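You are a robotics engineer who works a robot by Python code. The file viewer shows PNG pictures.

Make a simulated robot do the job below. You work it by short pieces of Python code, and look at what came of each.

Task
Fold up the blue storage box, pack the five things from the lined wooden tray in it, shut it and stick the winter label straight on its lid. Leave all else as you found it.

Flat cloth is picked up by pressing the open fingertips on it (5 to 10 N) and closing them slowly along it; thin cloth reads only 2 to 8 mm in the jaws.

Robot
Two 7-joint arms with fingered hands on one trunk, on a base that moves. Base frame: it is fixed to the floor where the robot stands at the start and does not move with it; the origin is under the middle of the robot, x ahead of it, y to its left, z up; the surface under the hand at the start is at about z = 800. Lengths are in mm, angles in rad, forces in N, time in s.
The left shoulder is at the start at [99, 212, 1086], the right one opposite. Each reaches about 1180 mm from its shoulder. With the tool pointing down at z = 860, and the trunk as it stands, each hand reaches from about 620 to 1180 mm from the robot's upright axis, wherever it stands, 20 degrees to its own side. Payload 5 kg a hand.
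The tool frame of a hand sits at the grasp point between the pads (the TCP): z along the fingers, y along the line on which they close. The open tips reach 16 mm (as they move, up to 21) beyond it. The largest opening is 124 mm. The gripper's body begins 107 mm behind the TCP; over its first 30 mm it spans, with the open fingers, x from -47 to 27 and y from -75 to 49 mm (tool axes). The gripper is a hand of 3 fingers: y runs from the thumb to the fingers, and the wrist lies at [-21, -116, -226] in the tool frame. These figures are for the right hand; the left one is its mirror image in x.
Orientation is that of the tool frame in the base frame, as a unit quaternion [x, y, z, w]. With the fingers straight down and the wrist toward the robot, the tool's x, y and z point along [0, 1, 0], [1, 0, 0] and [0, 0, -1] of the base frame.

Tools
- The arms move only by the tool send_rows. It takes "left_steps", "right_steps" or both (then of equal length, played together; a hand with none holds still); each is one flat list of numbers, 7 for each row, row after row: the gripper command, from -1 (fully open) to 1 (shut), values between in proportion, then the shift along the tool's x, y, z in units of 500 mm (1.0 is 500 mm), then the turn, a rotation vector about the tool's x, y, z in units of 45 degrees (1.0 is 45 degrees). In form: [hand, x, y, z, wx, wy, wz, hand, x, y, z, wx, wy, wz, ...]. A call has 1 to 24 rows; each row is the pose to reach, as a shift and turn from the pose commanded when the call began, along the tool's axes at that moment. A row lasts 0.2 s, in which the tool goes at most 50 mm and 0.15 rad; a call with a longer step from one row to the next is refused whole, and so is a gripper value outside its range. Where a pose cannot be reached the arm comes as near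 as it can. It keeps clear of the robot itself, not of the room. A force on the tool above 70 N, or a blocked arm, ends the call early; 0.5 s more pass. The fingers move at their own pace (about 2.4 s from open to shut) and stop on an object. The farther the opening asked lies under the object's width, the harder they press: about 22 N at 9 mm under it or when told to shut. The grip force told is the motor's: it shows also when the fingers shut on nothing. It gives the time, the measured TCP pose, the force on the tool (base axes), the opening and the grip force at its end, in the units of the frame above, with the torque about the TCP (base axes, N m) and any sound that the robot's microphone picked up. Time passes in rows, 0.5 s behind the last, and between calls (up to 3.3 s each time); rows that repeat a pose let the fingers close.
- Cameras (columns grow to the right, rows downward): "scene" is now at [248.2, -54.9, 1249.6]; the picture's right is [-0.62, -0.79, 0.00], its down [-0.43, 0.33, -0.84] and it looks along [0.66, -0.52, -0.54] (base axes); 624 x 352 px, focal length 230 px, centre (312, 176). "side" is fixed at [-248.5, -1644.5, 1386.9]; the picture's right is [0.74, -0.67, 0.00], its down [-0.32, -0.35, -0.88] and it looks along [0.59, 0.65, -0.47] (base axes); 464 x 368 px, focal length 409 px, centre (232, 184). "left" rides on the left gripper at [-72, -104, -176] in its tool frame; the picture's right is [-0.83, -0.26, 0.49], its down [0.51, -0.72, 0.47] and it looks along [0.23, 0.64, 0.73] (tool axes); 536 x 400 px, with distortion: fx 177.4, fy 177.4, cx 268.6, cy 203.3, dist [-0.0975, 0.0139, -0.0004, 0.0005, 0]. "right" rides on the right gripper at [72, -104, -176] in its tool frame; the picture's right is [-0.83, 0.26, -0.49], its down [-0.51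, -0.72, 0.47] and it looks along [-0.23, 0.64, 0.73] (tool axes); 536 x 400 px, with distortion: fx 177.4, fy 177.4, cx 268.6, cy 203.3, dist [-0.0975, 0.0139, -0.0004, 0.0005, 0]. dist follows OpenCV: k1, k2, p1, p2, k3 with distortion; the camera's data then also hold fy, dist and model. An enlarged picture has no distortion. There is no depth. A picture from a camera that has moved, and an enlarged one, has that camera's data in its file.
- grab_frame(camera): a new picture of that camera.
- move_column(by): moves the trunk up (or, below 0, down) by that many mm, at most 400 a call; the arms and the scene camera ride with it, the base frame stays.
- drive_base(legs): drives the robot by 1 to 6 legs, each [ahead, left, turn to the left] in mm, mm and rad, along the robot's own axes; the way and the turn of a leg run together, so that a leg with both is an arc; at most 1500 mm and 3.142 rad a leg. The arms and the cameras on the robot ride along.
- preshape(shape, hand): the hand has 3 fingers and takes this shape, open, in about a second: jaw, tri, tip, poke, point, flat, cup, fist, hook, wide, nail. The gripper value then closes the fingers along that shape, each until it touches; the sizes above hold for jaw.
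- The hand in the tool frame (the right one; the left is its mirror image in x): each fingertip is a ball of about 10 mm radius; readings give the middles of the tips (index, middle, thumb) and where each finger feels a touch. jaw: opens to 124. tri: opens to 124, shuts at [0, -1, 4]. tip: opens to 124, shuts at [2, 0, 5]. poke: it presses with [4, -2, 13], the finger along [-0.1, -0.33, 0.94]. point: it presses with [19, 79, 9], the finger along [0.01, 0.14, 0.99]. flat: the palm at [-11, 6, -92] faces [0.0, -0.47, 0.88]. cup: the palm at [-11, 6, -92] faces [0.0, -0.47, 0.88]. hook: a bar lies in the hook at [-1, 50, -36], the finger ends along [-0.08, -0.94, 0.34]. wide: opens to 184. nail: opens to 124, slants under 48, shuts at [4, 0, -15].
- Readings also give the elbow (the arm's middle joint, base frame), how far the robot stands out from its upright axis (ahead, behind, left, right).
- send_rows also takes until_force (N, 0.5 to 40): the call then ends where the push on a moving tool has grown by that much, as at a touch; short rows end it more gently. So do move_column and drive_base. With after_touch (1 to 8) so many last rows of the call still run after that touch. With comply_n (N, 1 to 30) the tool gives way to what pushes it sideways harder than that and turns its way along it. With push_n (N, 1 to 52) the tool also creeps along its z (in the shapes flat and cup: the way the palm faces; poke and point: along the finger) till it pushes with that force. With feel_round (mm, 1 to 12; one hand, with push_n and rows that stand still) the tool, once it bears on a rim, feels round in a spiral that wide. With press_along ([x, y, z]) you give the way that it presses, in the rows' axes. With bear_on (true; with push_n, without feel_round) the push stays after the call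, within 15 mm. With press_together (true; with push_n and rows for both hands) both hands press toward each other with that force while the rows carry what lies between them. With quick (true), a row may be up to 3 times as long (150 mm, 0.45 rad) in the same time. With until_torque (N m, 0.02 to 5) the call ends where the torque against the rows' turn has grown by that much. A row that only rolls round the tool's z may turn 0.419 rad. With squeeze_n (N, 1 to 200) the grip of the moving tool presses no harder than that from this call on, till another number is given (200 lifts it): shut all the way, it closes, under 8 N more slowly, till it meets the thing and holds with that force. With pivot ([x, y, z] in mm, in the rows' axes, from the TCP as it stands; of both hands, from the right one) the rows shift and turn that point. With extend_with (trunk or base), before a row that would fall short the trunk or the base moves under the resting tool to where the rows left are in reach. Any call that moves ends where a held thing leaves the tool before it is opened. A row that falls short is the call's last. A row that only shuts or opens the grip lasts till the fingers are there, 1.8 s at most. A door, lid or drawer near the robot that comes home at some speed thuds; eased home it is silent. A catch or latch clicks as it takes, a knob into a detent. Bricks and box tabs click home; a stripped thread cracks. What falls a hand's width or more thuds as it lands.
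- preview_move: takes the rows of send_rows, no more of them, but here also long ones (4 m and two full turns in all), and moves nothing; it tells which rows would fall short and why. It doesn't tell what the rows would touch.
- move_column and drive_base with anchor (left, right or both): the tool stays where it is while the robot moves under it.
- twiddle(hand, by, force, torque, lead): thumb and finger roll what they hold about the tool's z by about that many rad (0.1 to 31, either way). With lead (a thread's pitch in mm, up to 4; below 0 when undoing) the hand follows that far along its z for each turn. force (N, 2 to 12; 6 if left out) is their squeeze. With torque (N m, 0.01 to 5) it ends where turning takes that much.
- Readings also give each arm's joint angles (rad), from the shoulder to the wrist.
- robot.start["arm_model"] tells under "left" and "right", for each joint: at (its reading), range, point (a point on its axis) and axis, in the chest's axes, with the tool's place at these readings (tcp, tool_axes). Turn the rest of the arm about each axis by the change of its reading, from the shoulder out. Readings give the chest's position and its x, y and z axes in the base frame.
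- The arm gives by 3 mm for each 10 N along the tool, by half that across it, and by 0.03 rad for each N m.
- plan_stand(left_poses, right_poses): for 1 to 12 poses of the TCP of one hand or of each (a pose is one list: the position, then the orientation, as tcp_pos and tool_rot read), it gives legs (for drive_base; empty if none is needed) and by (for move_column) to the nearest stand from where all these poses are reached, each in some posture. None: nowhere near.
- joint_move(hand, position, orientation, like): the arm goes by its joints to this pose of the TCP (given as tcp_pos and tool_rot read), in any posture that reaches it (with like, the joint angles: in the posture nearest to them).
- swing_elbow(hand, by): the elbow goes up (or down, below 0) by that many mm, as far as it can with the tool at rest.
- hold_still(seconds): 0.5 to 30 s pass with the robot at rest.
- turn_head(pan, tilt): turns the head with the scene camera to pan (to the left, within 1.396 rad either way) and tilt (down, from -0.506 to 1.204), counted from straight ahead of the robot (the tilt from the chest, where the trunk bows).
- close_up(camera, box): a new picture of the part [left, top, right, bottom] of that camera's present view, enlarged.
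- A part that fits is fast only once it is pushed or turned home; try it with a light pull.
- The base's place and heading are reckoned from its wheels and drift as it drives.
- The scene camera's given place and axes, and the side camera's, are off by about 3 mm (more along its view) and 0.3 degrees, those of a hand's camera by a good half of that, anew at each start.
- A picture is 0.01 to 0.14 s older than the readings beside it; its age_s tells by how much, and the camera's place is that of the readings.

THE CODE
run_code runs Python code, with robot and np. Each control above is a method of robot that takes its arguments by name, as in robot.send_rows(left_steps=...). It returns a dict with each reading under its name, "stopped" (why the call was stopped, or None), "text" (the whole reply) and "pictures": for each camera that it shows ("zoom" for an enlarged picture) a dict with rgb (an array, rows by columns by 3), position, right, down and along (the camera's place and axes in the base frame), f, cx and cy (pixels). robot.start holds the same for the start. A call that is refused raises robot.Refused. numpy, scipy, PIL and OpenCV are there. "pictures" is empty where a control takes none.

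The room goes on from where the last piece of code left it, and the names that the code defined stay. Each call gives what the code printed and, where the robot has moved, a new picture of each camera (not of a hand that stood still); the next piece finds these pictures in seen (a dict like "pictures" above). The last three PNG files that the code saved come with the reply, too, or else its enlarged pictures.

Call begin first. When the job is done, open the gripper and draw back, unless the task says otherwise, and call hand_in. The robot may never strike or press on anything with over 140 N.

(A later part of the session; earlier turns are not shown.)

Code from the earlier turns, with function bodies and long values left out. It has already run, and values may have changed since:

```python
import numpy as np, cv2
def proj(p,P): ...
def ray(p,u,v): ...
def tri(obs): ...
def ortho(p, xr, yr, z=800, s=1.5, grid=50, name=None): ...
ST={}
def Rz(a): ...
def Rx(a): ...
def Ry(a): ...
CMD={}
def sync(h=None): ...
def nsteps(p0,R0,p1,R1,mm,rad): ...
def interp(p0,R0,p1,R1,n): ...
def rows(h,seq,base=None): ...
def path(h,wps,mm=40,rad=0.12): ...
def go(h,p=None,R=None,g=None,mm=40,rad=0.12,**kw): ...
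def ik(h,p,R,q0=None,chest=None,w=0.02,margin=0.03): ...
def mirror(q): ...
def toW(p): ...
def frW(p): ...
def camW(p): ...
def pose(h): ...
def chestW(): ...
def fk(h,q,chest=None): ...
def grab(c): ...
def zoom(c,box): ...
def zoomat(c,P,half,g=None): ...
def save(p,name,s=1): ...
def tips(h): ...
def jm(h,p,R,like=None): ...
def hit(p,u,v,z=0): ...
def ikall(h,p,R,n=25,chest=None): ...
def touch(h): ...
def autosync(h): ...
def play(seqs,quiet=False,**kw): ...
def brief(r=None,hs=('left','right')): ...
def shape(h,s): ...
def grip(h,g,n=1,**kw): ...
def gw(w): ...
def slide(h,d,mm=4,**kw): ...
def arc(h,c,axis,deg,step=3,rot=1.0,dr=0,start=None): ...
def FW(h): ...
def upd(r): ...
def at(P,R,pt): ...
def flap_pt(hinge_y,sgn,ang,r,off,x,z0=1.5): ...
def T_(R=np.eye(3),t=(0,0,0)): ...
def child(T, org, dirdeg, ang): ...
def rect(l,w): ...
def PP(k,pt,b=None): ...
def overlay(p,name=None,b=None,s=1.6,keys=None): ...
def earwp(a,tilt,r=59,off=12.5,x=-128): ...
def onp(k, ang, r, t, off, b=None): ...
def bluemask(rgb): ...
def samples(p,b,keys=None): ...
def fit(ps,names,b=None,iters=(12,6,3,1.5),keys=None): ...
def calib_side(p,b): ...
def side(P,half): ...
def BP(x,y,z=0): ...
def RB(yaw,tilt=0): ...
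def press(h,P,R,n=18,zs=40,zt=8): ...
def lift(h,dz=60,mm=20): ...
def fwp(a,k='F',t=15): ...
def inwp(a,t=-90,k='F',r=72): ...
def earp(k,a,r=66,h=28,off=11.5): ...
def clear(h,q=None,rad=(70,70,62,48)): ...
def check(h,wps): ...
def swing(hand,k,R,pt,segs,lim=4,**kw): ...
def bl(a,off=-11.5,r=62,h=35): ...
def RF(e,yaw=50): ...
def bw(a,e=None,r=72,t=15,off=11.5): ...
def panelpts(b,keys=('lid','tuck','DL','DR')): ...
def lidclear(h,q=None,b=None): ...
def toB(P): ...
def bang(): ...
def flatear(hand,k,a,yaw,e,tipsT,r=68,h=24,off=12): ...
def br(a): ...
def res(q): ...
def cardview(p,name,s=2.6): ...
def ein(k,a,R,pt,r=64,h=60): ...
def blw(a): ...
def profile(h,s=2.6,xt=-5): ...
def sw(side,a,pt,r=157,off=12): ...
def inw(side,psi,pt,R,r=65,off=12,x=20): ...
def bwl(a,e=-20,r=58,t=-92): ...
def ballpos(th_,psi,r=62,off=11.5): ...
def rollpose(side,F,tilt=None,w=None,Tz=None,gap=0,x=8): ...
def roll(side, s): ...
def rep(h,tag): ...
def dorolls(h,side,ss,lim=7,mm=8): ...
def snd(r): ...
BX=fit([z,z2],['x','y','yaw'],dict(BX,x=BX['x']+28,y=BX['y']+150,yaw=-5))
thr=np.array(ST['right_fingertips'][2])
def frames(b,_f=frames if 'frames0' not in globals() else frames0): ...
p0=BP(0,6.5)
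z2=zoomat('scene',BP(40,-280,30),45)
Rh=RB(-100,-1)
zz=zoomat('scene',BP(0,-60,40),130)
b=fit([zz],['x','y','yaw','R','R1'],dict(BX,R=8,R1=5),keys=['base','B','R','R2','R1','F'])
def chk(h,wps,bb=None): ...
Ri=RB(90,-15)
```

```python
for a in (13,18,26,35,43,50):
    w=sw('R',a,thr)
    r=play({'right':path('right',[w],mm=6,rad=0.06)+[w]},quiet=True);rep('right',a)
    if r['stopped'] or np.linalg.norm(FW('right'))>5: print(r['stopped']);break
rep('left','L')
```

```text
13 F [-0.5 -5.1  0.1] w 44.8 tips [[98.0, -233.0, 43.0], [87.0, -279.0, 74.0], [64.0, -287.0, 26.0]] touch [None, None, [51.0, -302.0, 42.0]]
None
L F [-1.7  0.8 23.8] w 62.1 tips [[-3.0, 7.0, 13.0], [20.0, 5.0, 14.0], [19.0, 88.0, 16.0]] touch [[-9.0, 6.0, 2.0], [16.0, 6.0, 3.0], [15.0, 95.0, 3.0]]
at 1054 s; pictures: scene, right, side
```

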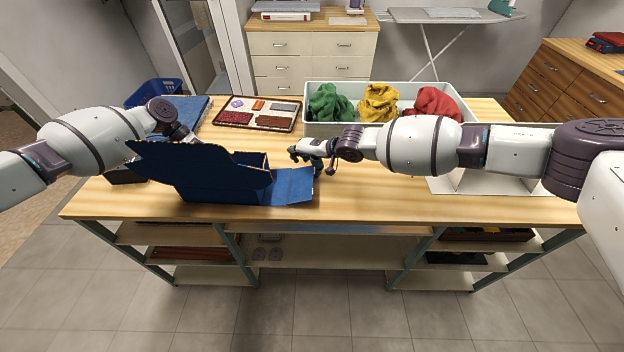

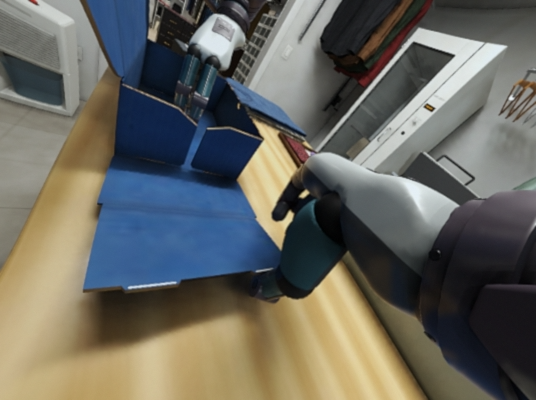

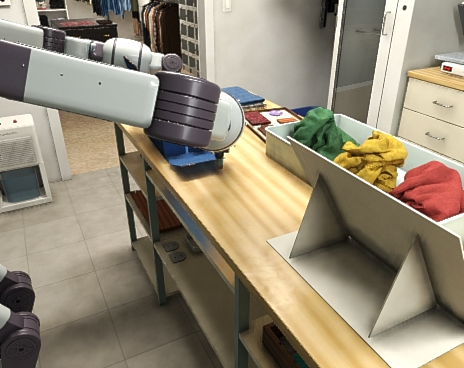

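```python
for a,rr in ((16,162),(21,161),(27,160),(35,158),(43,157),(50,157)):
    w=sw('R',a,thr,r=rr)
    r=play({'right':path('right',[w],mm=6,rad=0.06)+[w]},quiet=True);rep('right',a)
    if r['stopped'] or np.linalg.norm(FW('right'))>5: print(r['stopped']);break
rep('left','L')
```

```text
16 F [-0.2  0.9 -0.1] w 45.2 tips [[89.0, -233.0, 52.0], [79.0, -280.0, 83.0], [54.0, -286.0, 36.0]] touch [None, None, [54.0, -282.0, 45.0]]
21 F [ 0.5 -0.1 -1.3] w 44.8 tips [[80.0, -228.0, 66.0], [71.0, -275.0, 96.0], [49.0, -285.0, 48.0]] touch [None, None, [49.0, -278.0, 58.0]]
27 F [ 0.1 -1.  -1.6] w 44.9 tips [[66.0, -219.0, 80.0], [63.0, -266.0, 111.0], [40.0, -278.0, 64.0]] touch [None, None, [40.0, -271.0, 72.0]]
35 F [ 0.6 -1.4  0. ] w 44.7 tips [[48.0, -203.0, 99.0], [52.0, -250.0, 130.0], [32.0, -266.0, 82.0]] touch [None, None, [32.0, -257.0, 88.0]]
43 F [ 0.2 -0.8 -1.5] w 45.0 tips [[30.0, -189.0, 116.0], [41.0, -235.0, 147.0], [22.0, -251.0, 101.0]] touch [None, None, [21.0, -243.0, 106.0]]
50 F [ 0.2 -1.2  0.5] w 44.4 tips [[21.0, -176.0, 131.0], [36.0, -221.0, 162.0], [20.0, -240.0, 114.0]] touch [None, None, [20.0, -231.0, 118.0]]
L F [-0.7  1.7 23.7] w 62.1 tips [[-4.0, 8.0, 15.0], [20.0, 3.0, 15.0], [18.0, 88.0, 17.0]] touch [[-11.0, 6.0, 4.0], [13.0, 7.0, 4.0], [14.0, 95.0, 4.0]]
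at 1063 s; pictures: scene, right, side
```

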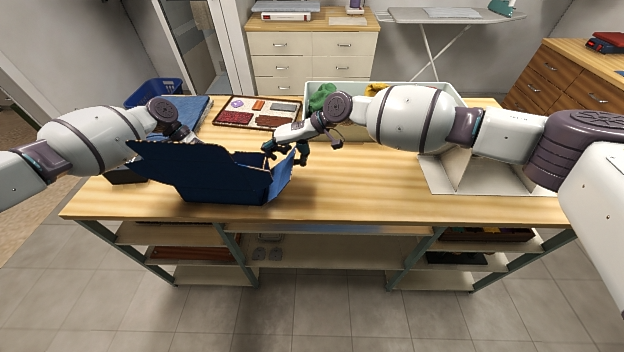

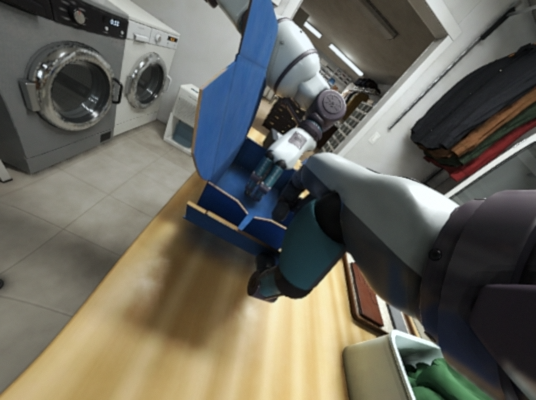

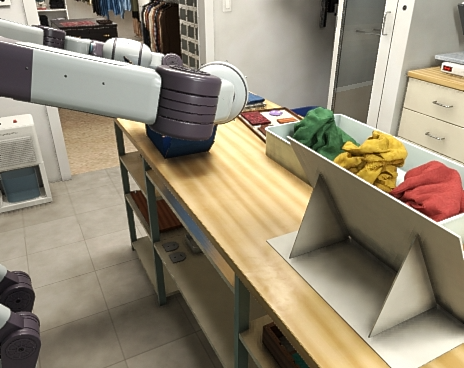

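```python
ok=True
for w,tag in [(sw('R',a,thr),a) for a in (58,66,75,84)]+[(inw('R',p_,thr,Ri),'i%d'%p_) for p_ in (0,14,28,40,52)]:
    r=play({'right':path('right',[w],mm=8,rad=0.06)+[w]},quiet=True);rep('right',tag)
    if r['stopped'] or np.linalg.norm(FW('right'))>6: print(r['stopped']);ok=False;break
rep('left','L')
zz=zoomat('scene',BP(0,-100,70),70);save(overlay(zz,b=dict(BX,R=90,R1=26,R2=26),s=2),'a.png')
```

```text
58 F [ 0.4 -1.4 -0.2] w 45.0 tips [[20.0, -159.0, 144.0], [36.0, -204.0, 175.0], [20.0, -223.0, 127.0]] touch [None, None, [20.0, -214.0, 131.0]]
66 F [ 0.3 -0.3  0. ] w 44.5 tips [[20.0, -140.0, 155.0], [36.0, -186.0, 186.0], [20.0, -203.0, 139.0]] touch [None, None, [19.0, -194.0, 141.0]]
75 F [-0.2 -1.   0. ] w 45.7 tips [[20.0, -118.0, 166.0], [36.0, -163.0, 197.0], [20.0, -182.0, 149.0]] touch [None, None, [20.0, -173.0, 151.0]]
84 F [ 0.3 -0.8  0.7] w 43.9 tips [[21.0, -94.0, 172.0], [36.0, -139.0, 203.0], [19.0, -156.0, 155.0]] touch [None, None, [26.0, -145.0, 147.0]]
i0 F [-0.3 -0.6  0.8] w 45.5 tips [[21.0, -78.0, 174.0], [36.0, -123.0, 205.0], [21.0, -142.0, 159.0]] touch [None, None, [26.0, -131.0, 151.0]]
i14 F [-0.  -1.4  0.6] w 44.9 tips [[20.0, -61.0, 177.0], [35.0, -106.0, 208.0], [19.0, -126.0, 160.0]] touch [None, None, [24.0, -113.0, 152.0]]
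i28 F [-0.2 -1.5  0.1] w 45.5 tips [[20.0, -43.0, 171.0], [35.0, -88.0, 202.0], [19.0, -107.0, 155.0]] touch [None, None, [24.0, -96.0, 147.0]]
i40 F [ 0.4 -2.   0.9] w 44.8 tips [[21.0, -29.0, 169.0], [36.0, -74.0, 200.0], [21.0, -92.0, 152.0]] touch [None, None, [26.0, -82.0, 145.0]]
i52 F [-0.4 -1.1  0.6] w 44.9 tips [[20.0, -17.0, 159.0], [36.0, -62.0, 190.0], [19.0, -81.0, 143.0]] touch [None, None, [26.0, -70.0, 134.0]]
L F [-0.6  0.3 22.4] w 63.1 tips [[-4.0, 6.0, 14.0], [19.0, 2.0, 14.0], [19.0, 87.0, 15.0]] touch [[-9.0, 5.0, 2.0], [16.0, 5.0, 3.0], [15.0, 93.0, 3.0]]
at 1073 s; pictures: scene, right, side, a.png
```

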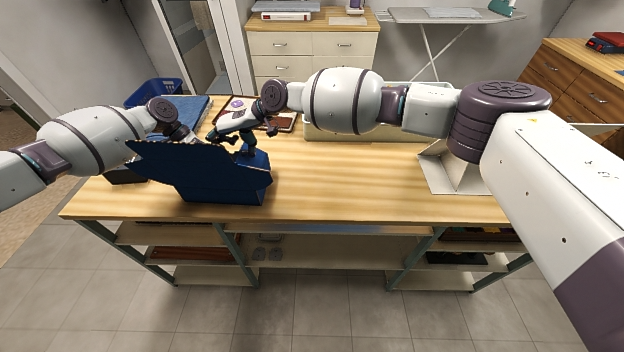

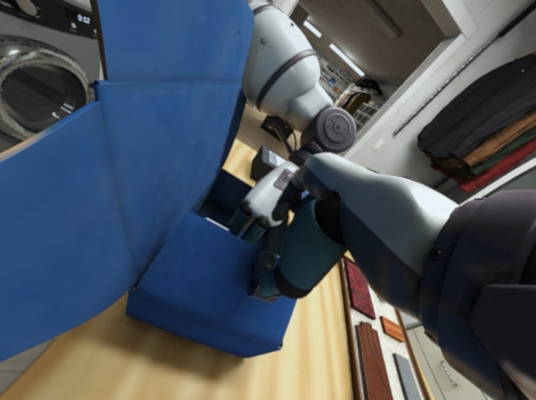

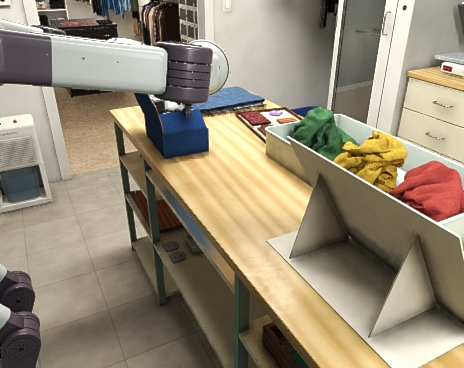

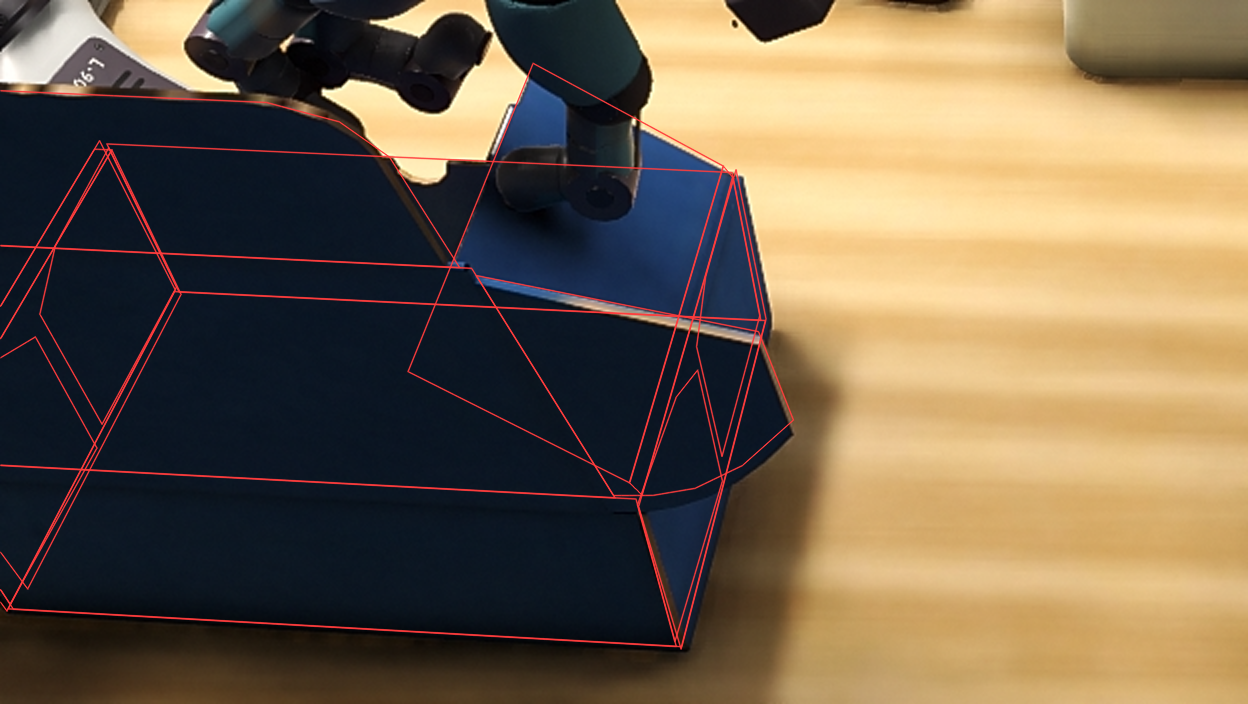

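```python
wps=[inw('R',p_,thr,Ri) for p_ in (40,28,14,0)]+[sw('R',a,thr) for a in (84,75,66,58,50)]
play({'right':path('right',wps,mm=14,rad=0.08)[:24]},quiet=True);rep('right','back')
```

```text
back F [-0.9  0.8  0.5] w 44.6 tips [[20.0, -176.0, 131.0], [35.0, -221.0, 162.0], [19.0, -237.0, 115.0]] touch []
at 1077 s; pictures: scene, right, side
```

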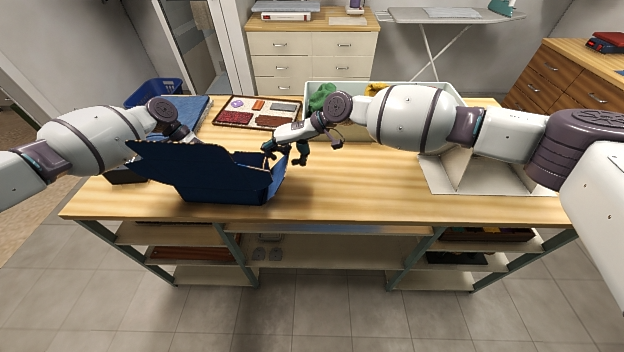

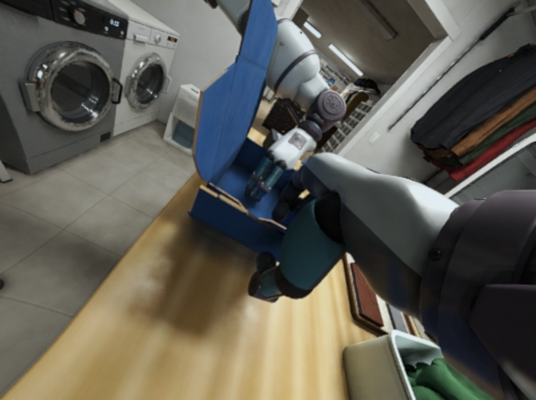

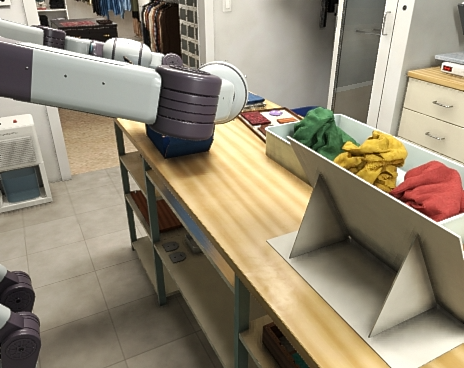

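```python
slide('right',Rz(BX['yaw'])@np.array([0,-8,70.]),mm=12,quiet=True);rep('right','up')
w0=roll('R',-30)
chk('right',[(w0[0]+[0,0,80],w0[1]),w0]+[roll('R',s) for s in (0,45,95,140,168)])
zz=zoomat('scene',BP(0,-100,70),90)
b=fit([zz,side(BP(0,-100,70),50)],['R','R1','R2'],dict(BX,R=58,R1=12,R2=12),keys=['R','R2','R1'])
save(overlay(zz,b=b,s=2),'a.png')
```

```text
up F [ 0.4 -0.4 -0.6] w 44.6 tips [[21.0, -183.0, 201.0], [37.0, -228.0, 232.0], [21.0, -245.0, 184.0]] touch []
[ -8.  32. 167.] err 0 {'stand': 47, 'bin': 201, 'table': 232, 'disp': 752} {'upper': 558, 'fore': 291, 'wrist': 315, 'palm': 170, 'cam': 270} [ 1.57  0.8  -1.37  1.66  2.3  -0.72 -1.18]
[-8. 32. 87.] err 0 {'stand': 41, 'bin': 172, 'table': 152, 'disp': 734} {'upper': 548, 'fore': 278, 'wrist': 302, 'palm': 157, 'cam': 263} [ 1.46  0.76 -1.36  1.58  2.32 -0.71 -1.32]
[ -1. 104. 125.] err 0 {'stand': 69, 'bin': 176, 'table': 190, 'disp': 670} {'upper': 522, 'fore': 218, 'wrist': 242, 'palm': 113, 'cam': 194} [ 1.55  0.67 -1.42  1.6   2.25 -0.63 -1.17]
[  8. 188. 120.] err 0 {'stand': 96, 'bin': 167, 'table': 185, 'disp': 588} {'upper': 471, 'fore': 150, 'wrist': 174, 'palm': 86, 'cam': 113} [ 1.59  0.52 -1.47  1.54  2.2  -0.55 -1.09]
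[ 12. 228.  84.] err 0 {'stand': 109, 'bin': 156, 'table': 170, 'disp': 531} {'upper': 431, 'fore': 109, 'wrist': 133, 'palm': 78, 'cam': 64} [ 1.65  0.42 -1.59  1.46  2.12 -0.52 -0.99]
[ 11. 223.  50.] err 0 {'stand': 140, 'bin': 157, 'table': 180, 'disp': 493} {'upper': 407, 'fore': 90, 'wrist': 114, 'palm': 71, 'cam': 40} [ 1.82  0.32 -1.83  1.42  1.99 -0.55 -0.72]
[ 10. 212.  38.] err 0 {'stand': 169, 'bin': 159, 'table': 186, 'disp': 472} {'upper': 393, 'fore': 85, 'wrist': 109, 'palm': 68, 'cam': 30} [ 1.91  0.26 -1.94  1.39  1.94 -0.61 -0.59]
{'R': 54.1, 'R1': 11.6, 'R2': 4.1} inliers 0.66
at 1078 s; pictures: scene, right, side, a.png
```

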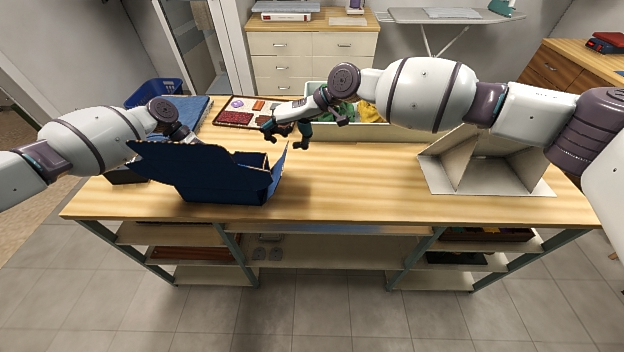

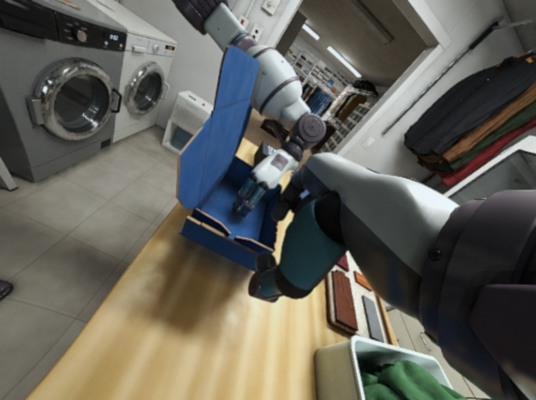

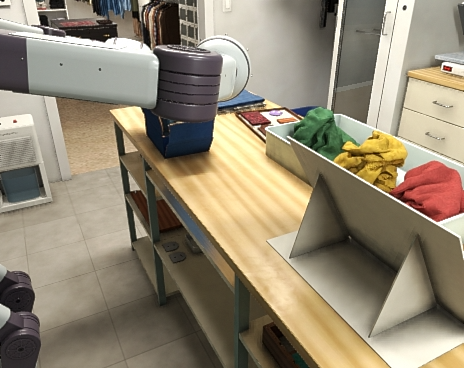

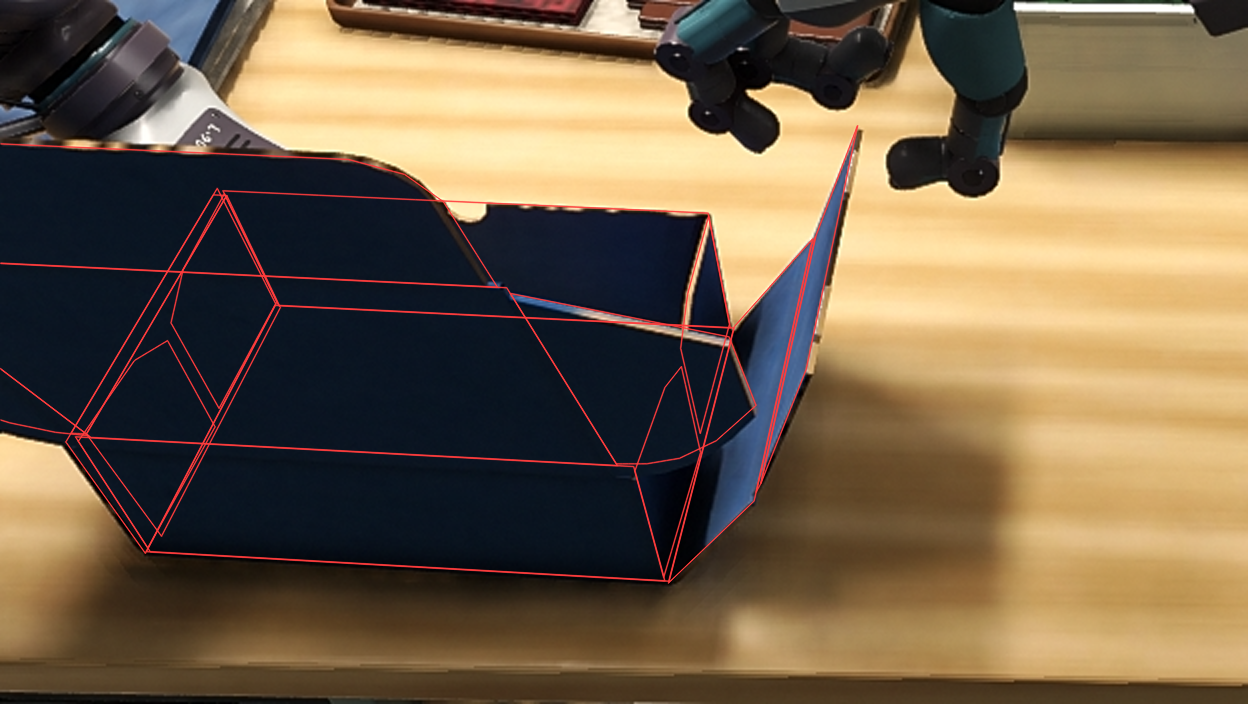

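```python
w0=roll('R',-27)
go('right',w0[0]+[0,0,85],w0[1],mm=20,quiet=True)
shape('right','jaw');sync('right')
play({'right':[CMD['right']+(-1.0,)]},squeeze_n=200,quiet=True)
r=go('right',w0[0],w0[1],-1.0,mm=10,until_force=4);rep('right','start')
z5=side(BP(0,-100,70),45);save(overlay(z5,b=b,s=2),'a.png')
```

```text
R [-8.5 38.4 92.8] F [ 0.2 -0.3  0.2] w 116.5 gf 0.0 touch None
start F [ 0.2 -0.3  0.2] w 116.5 tips [[-1.0, -231.0, 123.0], [23.0, -229.0, 123.0], [6.0, -356.0, 56.0]] touch []
at 1088 s; pictures: scene, right, side, a.png
```

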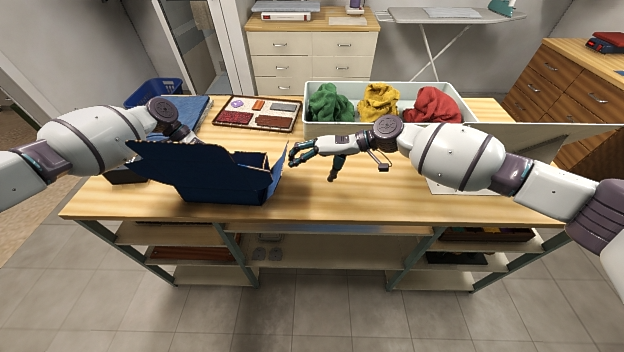

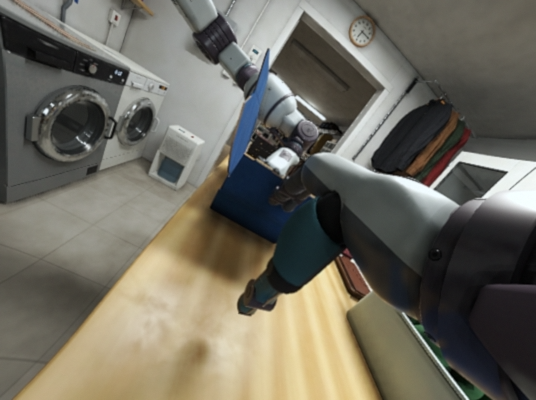

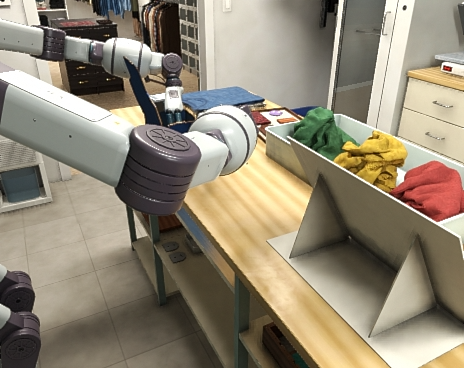

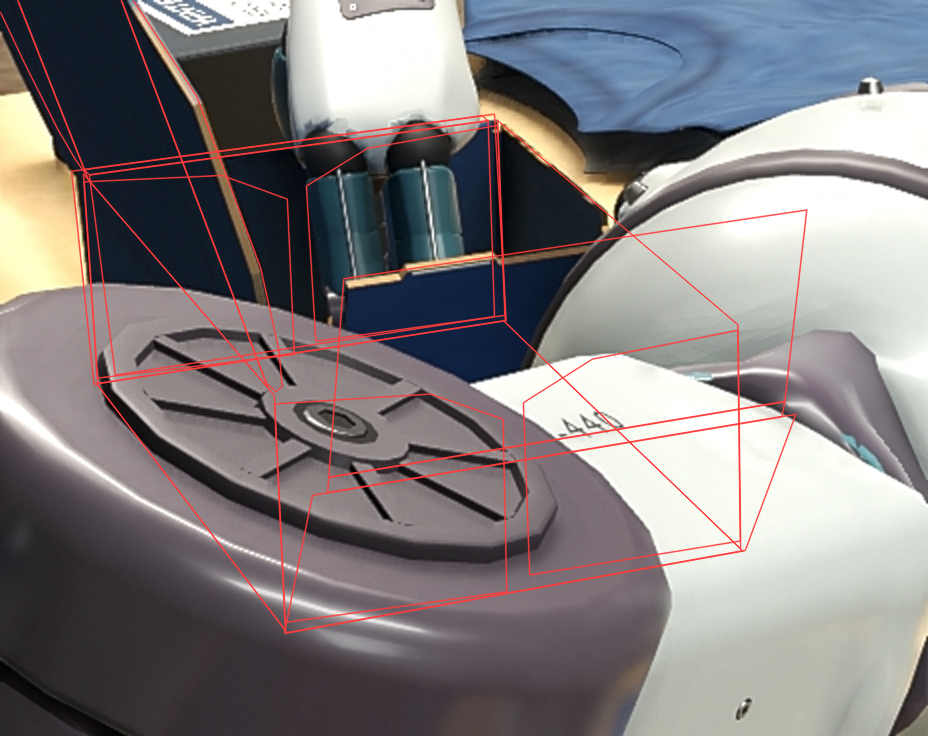

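```python
ok=dorolls('right','R',[-15,0,15,30,45,60,72,84,95]);print(ok);rep('left','L')
z5=side(BP(0,-100,70),45);save(overlay(z5,b=dict(BX,R=90,R1=47,R2=47),s=2),'a.png')
```

```text
-15 F [ 0.   0.5 -0.5] w 116.5 tips [[-1.0, -204.0, 141.0], [23.0, -202.0, 141.0], [7.0, -329.0, 74.0]] touch []
0 F [-0.2 -0.1  0.4] w 116.5 tips [[-1.0, -164.0, 155.0], [23.0, -163.0, 155.0], [7.0, -289.0, 89.0]] touch []
15 F [-0.2 -0.9 -0.1] w 116.8 tips [[-1.0, -124.0, 159.0], [23.0, -121.0, 160.0], [7.0, -249.0, 92.0]] touch [None, [16.0, -114.0, 152.0], None]
30 F [ 0.  -0.7  0.2] w 116.7 tips [[-1.0, -105.0, 155.0], [24.0, -104.0, 155.0], [7.0, -230.0, 88.0]] touch [None, [17.0, -95.0, 149.0], None]
45 F [-0.5 -1.3  0.9] w 98.2 tips [[-2.0, -88.0, 149.0], [23.0, -89.0, 147.0], [8.0, -194.0, 89.0]] touch [None, [17.0, -84.0, 138.0], None]
60 F [-0.2 -1.   1.2] w 99.2 tips [[-1.0, -77.0, 136.0], [23.0, -76.0, 136.0], [7.0, -182.0, 76.0]] touch [None, [19.0, -68.0, 126.0], None]
72 F [-0.2 -1.3  1.6] w 79.6 tips [[-3.0, -70.0, 122.0], [22.0, -71.0, 123.0], [6.0, -157.0, 73.0]] touch [None, [17.0, -65.0, 114.0], None]
84 F [-0.1 -0.8  1.6] w 74.4 tips [[-1.0, -63.0, 111.0], [24.0, -63.0, 111.0], [8.0, -148.0, 68.0]] touch [None, [22.0, -59.0, 101.0], None]
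95 F [-0.6 -6.4  4.2] w 67.8 tips [[-0.0, -62.0, 100.0], [24.0, -61.0, 100.0], [7.0, -144.0, 64.0]] touch [None, [23.0, -59.0, 89.0], [7.0, -137.0, 64.0]]
False
L F [ 0.8  2.9 23.6] w 61.7 tips [[-3.0, 9.0, 14.0], [21.0, 4.0, 15.0], [20.0, 89.0, 16.0]] touch [[-9.0, 8.0, 4.0], [16.0, 8.0, 4.0], [16.0, 94.0, 3.0]]
at 1104 s; pictures: scene, right, side, a.png
```

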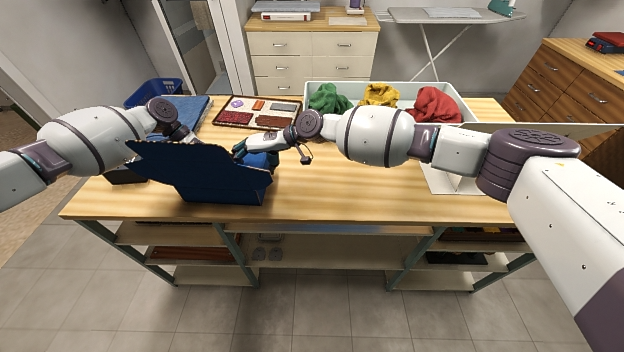

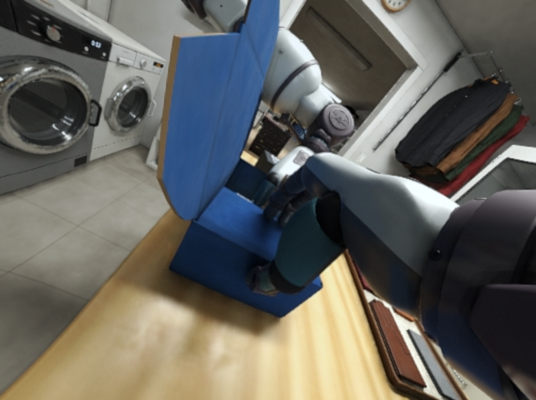

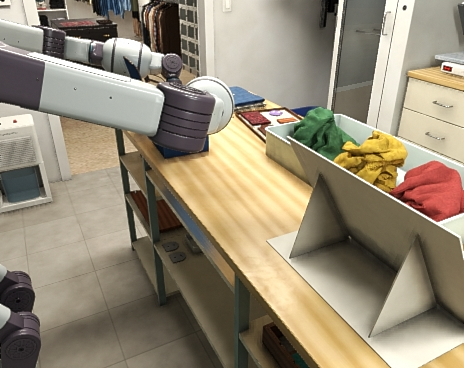

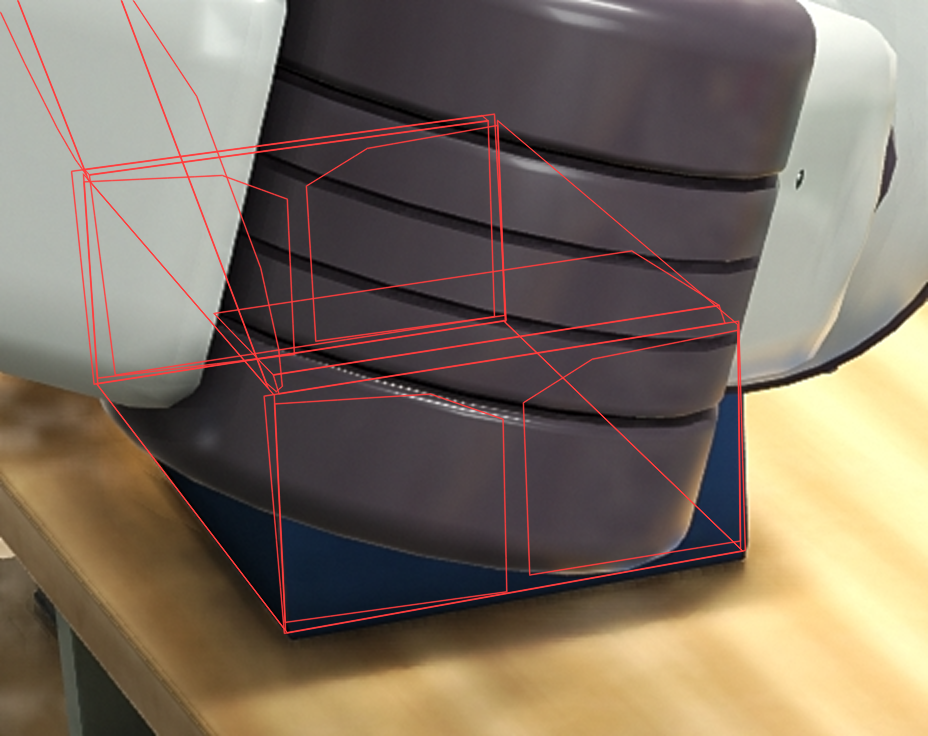

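```python
p0=BP(0,-5);BX.update(x=p0[0],y=p0[1])
ok=dorolls('right','R',[95]);print(ok)
l=grab('left');save(overlay(l,b=dict(BX,R=90,R1=47,R2=47),s=1.8),'a.png')
z1=zoomat('right',BP(-70,-90,85),70);save(z1['rgb'],'b.png')
z2=zoomat('scene',BP(60,-90,85),40);save(z2['rgb'],'c.png')
```

```text
95 F [-0.2 -0.9  1.4] w 65.3 tips [[-1.0, -64.0, 96.0], [23.0, -60.0, 98.0], [7.0, -141.0, 64.0]] touch [None, [22.0, -57.0, 88.0], [7.0, -131.0, 63.0]]
True
at 1105 s; pictures: scene, right, side, a.png, b.png, c.png
```

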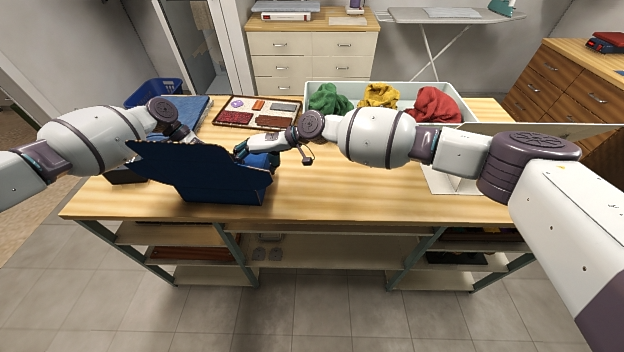

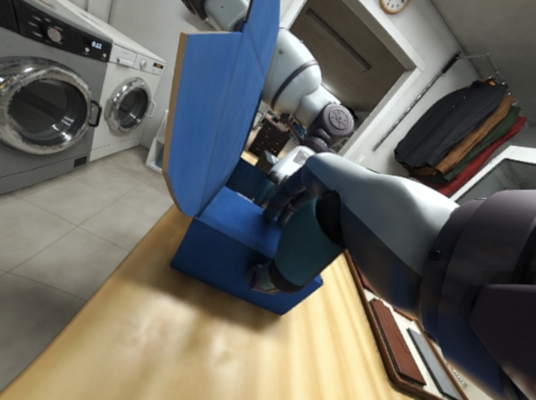

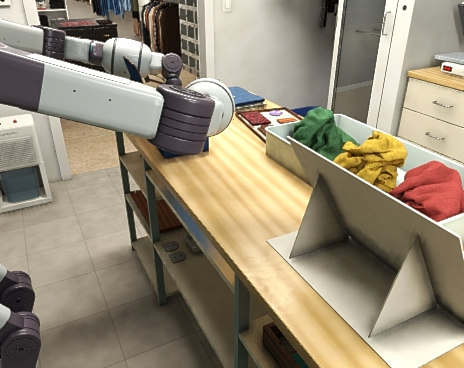

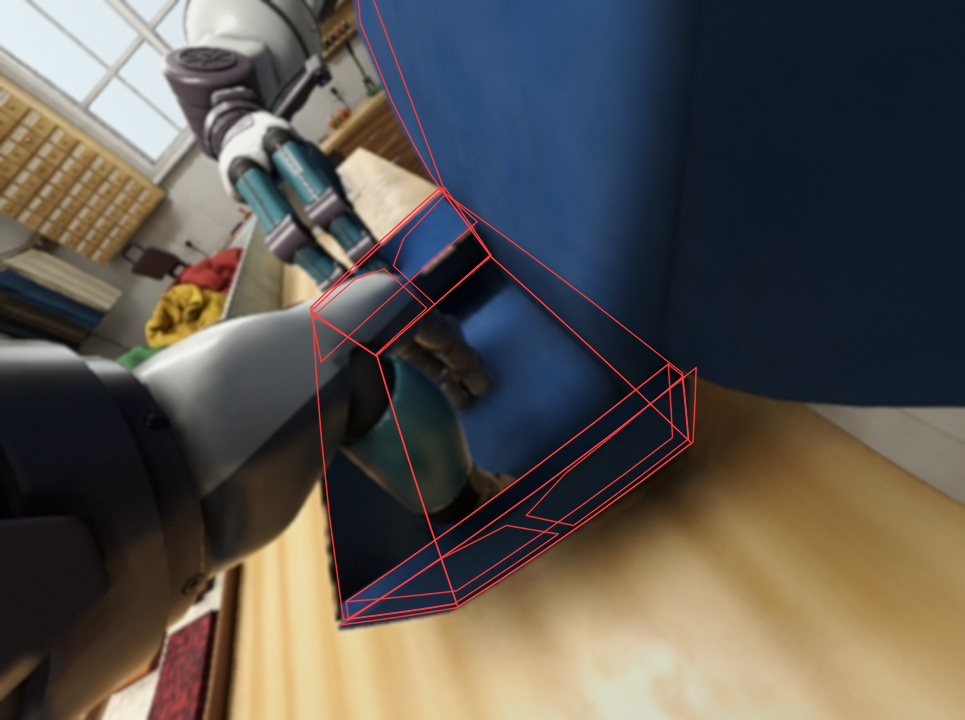

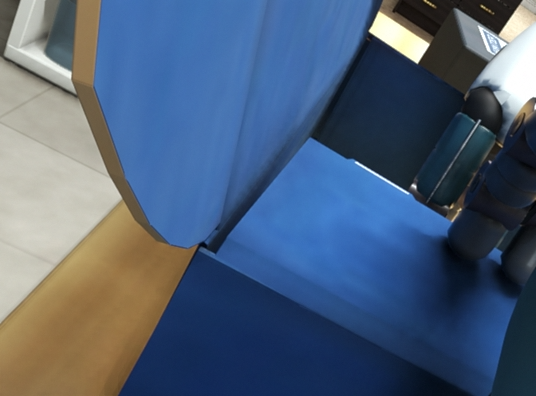

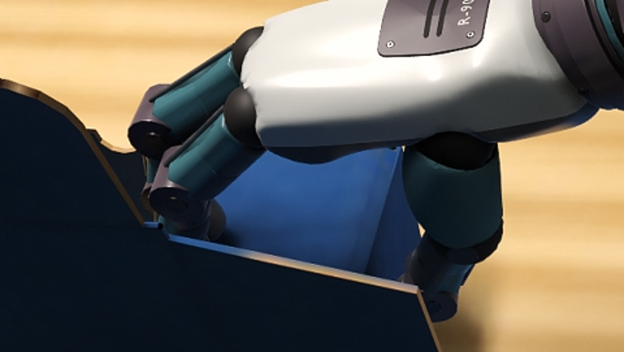

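```python
ok=dorolls('right','R',[103,112,125,140,155,168]);print(ok);rep('left','L')
l=grab('left');z=zoomat('left',BP(-30,-110,40),60);save(z['rgb'],'a.png')
```

```text
103 F [0.  0.4 1.5] w 66.5 tips [[-2.0, -60.0, 88.0], [23.0, -60.0, 89.0], [7.0, -143.0, 59.0]] touch [None, [25.0, -57.0, 78.0], None]
112 F [-0.3  0.1  1.4] w 63.1 tips [[-2.0, -62.0, 79.0], [22.0, -62.0, 80.0], [6.0, -142.0, 55.0]] touch [None, [23.0, -61.0, 68.0], None]
125 F [-0.6 -1.5  1.9] w 52.4 tips [[-1.0, -69.0, 64.0], [23.0, -68.0, 65.0], [8.0, -139.0, 48.0]] touch [[-1.0, -73.0, 56.0], [28.0, -69.0, 53.0], [7.0, -130.0, 48.0]]
140 F [ 0.  -2.2  3. ] w 45.3 tips [[-1.0, -77.0, 52.0], [22.0, -76.0, 52.0], [6.0, -140.0, 44.0]] touch [[-1.0, -82.0, 44.0], [23.0, -82.0, 45.0], [7.0, -130.0, 43.0]]
155 F [-1.  -5.7  4.4] w 33.7 tips [[-1.0, -90.0, 43.0], [24.0, -88.0, 43.0], [7.0, -139.0, 42.0]] touch [[-1.0, -96.0, 40.0], [24.0, -96.0, 38.0], [8.0, -131.0, 41.0]]
False
L F [ 1.3  1.7 23.1] w 61.6 tips [[-3.0, 14.0, 14.0], [20.0, 9.0, 15.0], [20.0, 93.0, 15.0]] touch [[-9.0, 12.0, 3.0], None, [16.0, 99.0, 3.0]]
at 1112 s; pictures: scene, right, side, a.png
```

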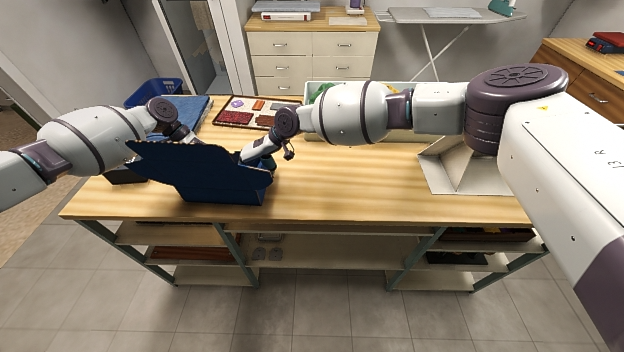

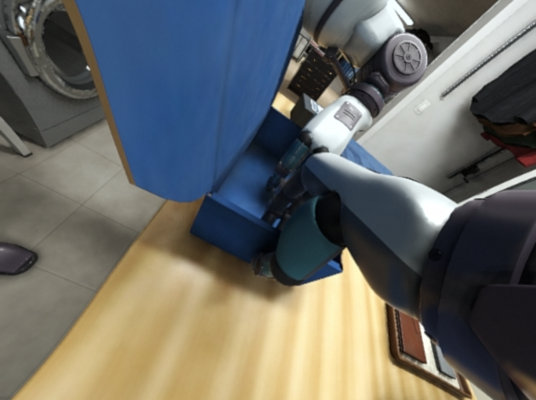

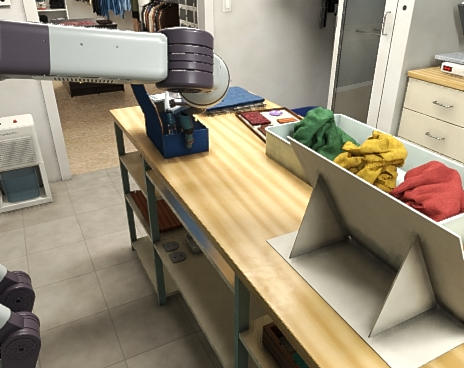

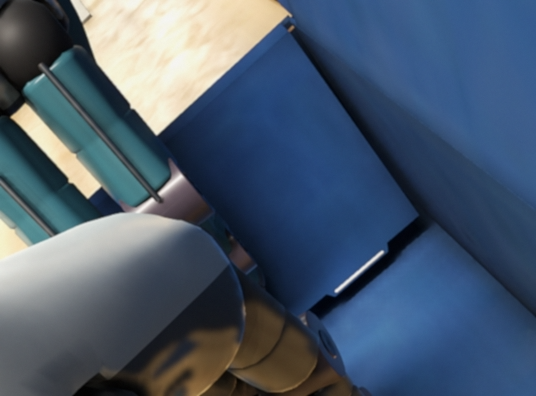

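```python
p0=BP(0,-2);BX.update(x=p0[0],y=p0[1])
ok=dorolls('right','R',[155,162,168],lim=9);print(ok)
r=grip('right',1.0,2,quiet=True);rep('right','shut');print(snd(r), ST['right_grip_force'] if 'right_grip_force' in ST else '')
print([l for l in r['text'].split('\n') if 'heard' in l])
z=zoomat('left',BP(-30,-110,40),60);save(z['rgb'],'a.png')
```

```text
155 F [0.8 0.  1.3] w 33.7 tips [[-2.0, -86.0, 40.0], [24.0, -85.0, 39.0], [7.0, -139.0, 39.0]] touch [[-1.0, -93.0, 36.0], [24.0, -94.0, 36.0], [7.0, -129.0, 39.0]]
162 F [-0.6 -1.2  0.5] w 27.8 tips [[-0.0, -95.0, 38.0], [23.0, -93.0, 37.0], [8.0, -136.0, 37.0]] touch [[0.0, -101.0, 33.0], [24.0, -101.0, 34.0], [8.0, -128.0, 38.0]]
168 F [0.5 2.  3. ] w 27.3 tips [[-3.0, -97.0, 35.0], [22.0, -95.0, 35.0], [6.0, -137.0, 37.0]] touch [[-3.0, -102.0, 33.0], [22.0, -102.0, 33.0], [7.0, -129.0, 37.0]]
True
shut F [0.2 0.7 3.8] w 23.4 tips [[-2.0, -98.0, 35.0], [23.0, -96.0, 35.0], [5.0, -137.0, 36.0]] touch [[-3.0, -103.0, 33.0], [23.0, -103.0, 33.0], [6.0, -129.0, 37.0]]
None 22.1
[]
at 1117 s; pictures: scene, right, side, a.png
```

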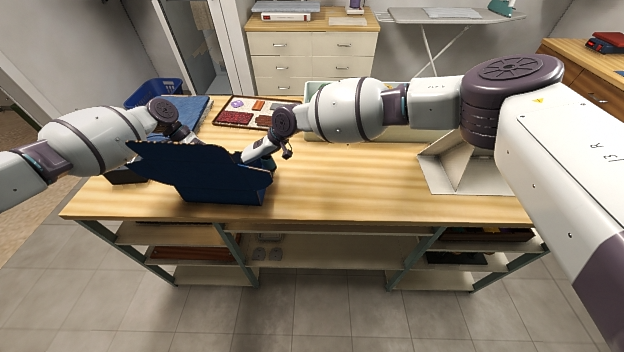

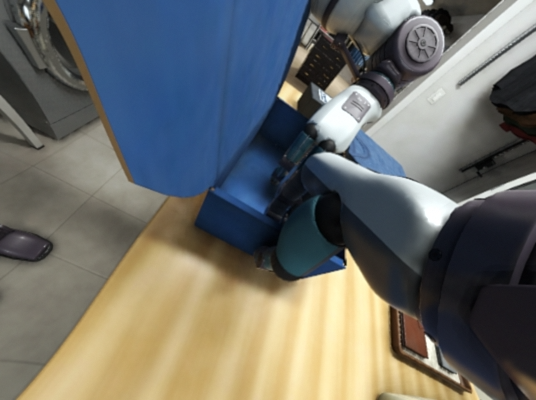

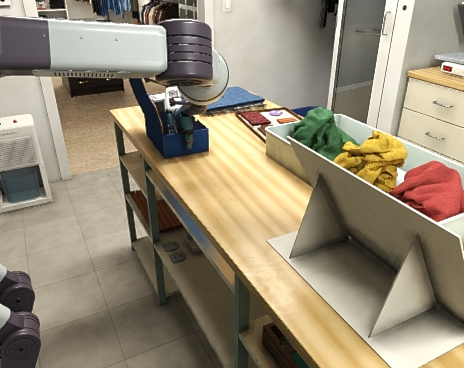

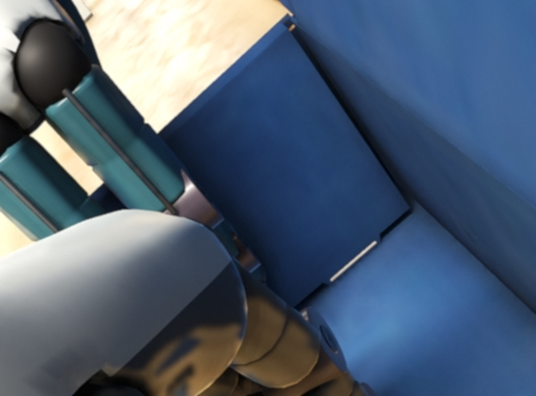

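```python
def heard(r): return [l for l in r['text'].split('\n') if 'heard' in l]
sync('right');p0_,R0_=CMD['right'][0].copy(),CMD['right'][1].copy()
out=Rz(BX['yaw'])@np.array([0,-1,0.])
for i in range(1,9):
    w=(p0_+np.array([0,0,1.5*i])+out*0.8*i,R0_@Rx(-3*i),1.0)
    r=play({'right':[w,w]},quiet=True);rep('right',i);print(heard(r))
    if r['stopped'] or abs(FW('right')[2])>8 or ST['right_grip_width']<14: break
z=zoomat('left',BP(-30,-110,40),60);save(z['rgb'],'a.png')
```

```text
1 F [-0.5  1.3  1.1] w 22.9 tips [[-0.0, -100.0, 36.0], [24.0, -98.0, 37.0], [7.0, -137.0, 36.0]] touch [[-0.0, -105.0, 34.0], [24.0, -105.0, 34.0], [8.0, -129.0, 37.0]]
[]
2 F [ 1.  -0.6 -0.2] w 21.3 tips [[-2.0, -104.0, 37.0], [22.0, -103.0, 37.0], [6.0, -138.0, 35.0]] touch [[-2.0, -110.0, 34.0], [23.0, -110.0, 34.0], [7.0, -131.0, 35.0]]
[]
3 F [ 0.4 -2.6 -0.5] w 20.2 tips [[-1.0, -103.0, 40.0], [23.0, -102.0, 40.0], [7.0, -137.0, 37.0]] touch [[-0.0, -109.0, 38.0], [23.0, -111.0, 38.0], [7.0, -128.0, 36.0]]
[]
4 F [ 1.6 -1.2 -0.9] w 19.2 tips [[-1.0, -106.0, 43.0], [23.0, -106.0, 41.0], [7.0, -138.0, 37.0]] touch [[-2.0, -113.0, 41.0], [23.0, -114.0, 40.0], [7.0, -130.0, 38.0]]
[]
5 F [ 0.2 -3.1 -1.3] w 19.2 tips [[-2.0, -107.0, 46.0], [22.0, -106.0, 44.0], [6.0, -138.0, 39.0]] touch [[-2.0, -114.0, 43.0], [22.0, -114.0, 43.0], [7.0, -129.0, 38.0]]
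[]
6 F [-1.1 -0.9 -2.1] w 18.7 tips [[-1.0, -107.0, 47.0], [23.0, -107.0, 46.0], [7.0, -135.0, 39.0]] touch [[-1.0, -115.0, 45.0], [23.0, -114.0, 46.0], [7.0, -129.0, 38.0]]
[]
7 F [-0.2  0.5 -3.3] w 14.8 tips [[-0.0, -108.0, 47.0], [23.0, -109.0, 47.0], [8.0, -136.0, 40.0]] touch [[0.0, -115.0, 47.0], [23.0, -117.0, 47.0], [7.0, -129.0, 39.0]]
[]
8 F [-0.1 -0.7 -2.7] w 12.4 tips [[-1.0, -111.0, 49.0], [23.0, -110.0, 50.0], [7.0, -136.0, 41.0]] touch [[-1.0, -117.0, 49.0], [23.0, -118.0, 49.0], [8.0, -127.0, 41.0]]
[]
at 1125 s; pictures: scene, right, side, a.png
```

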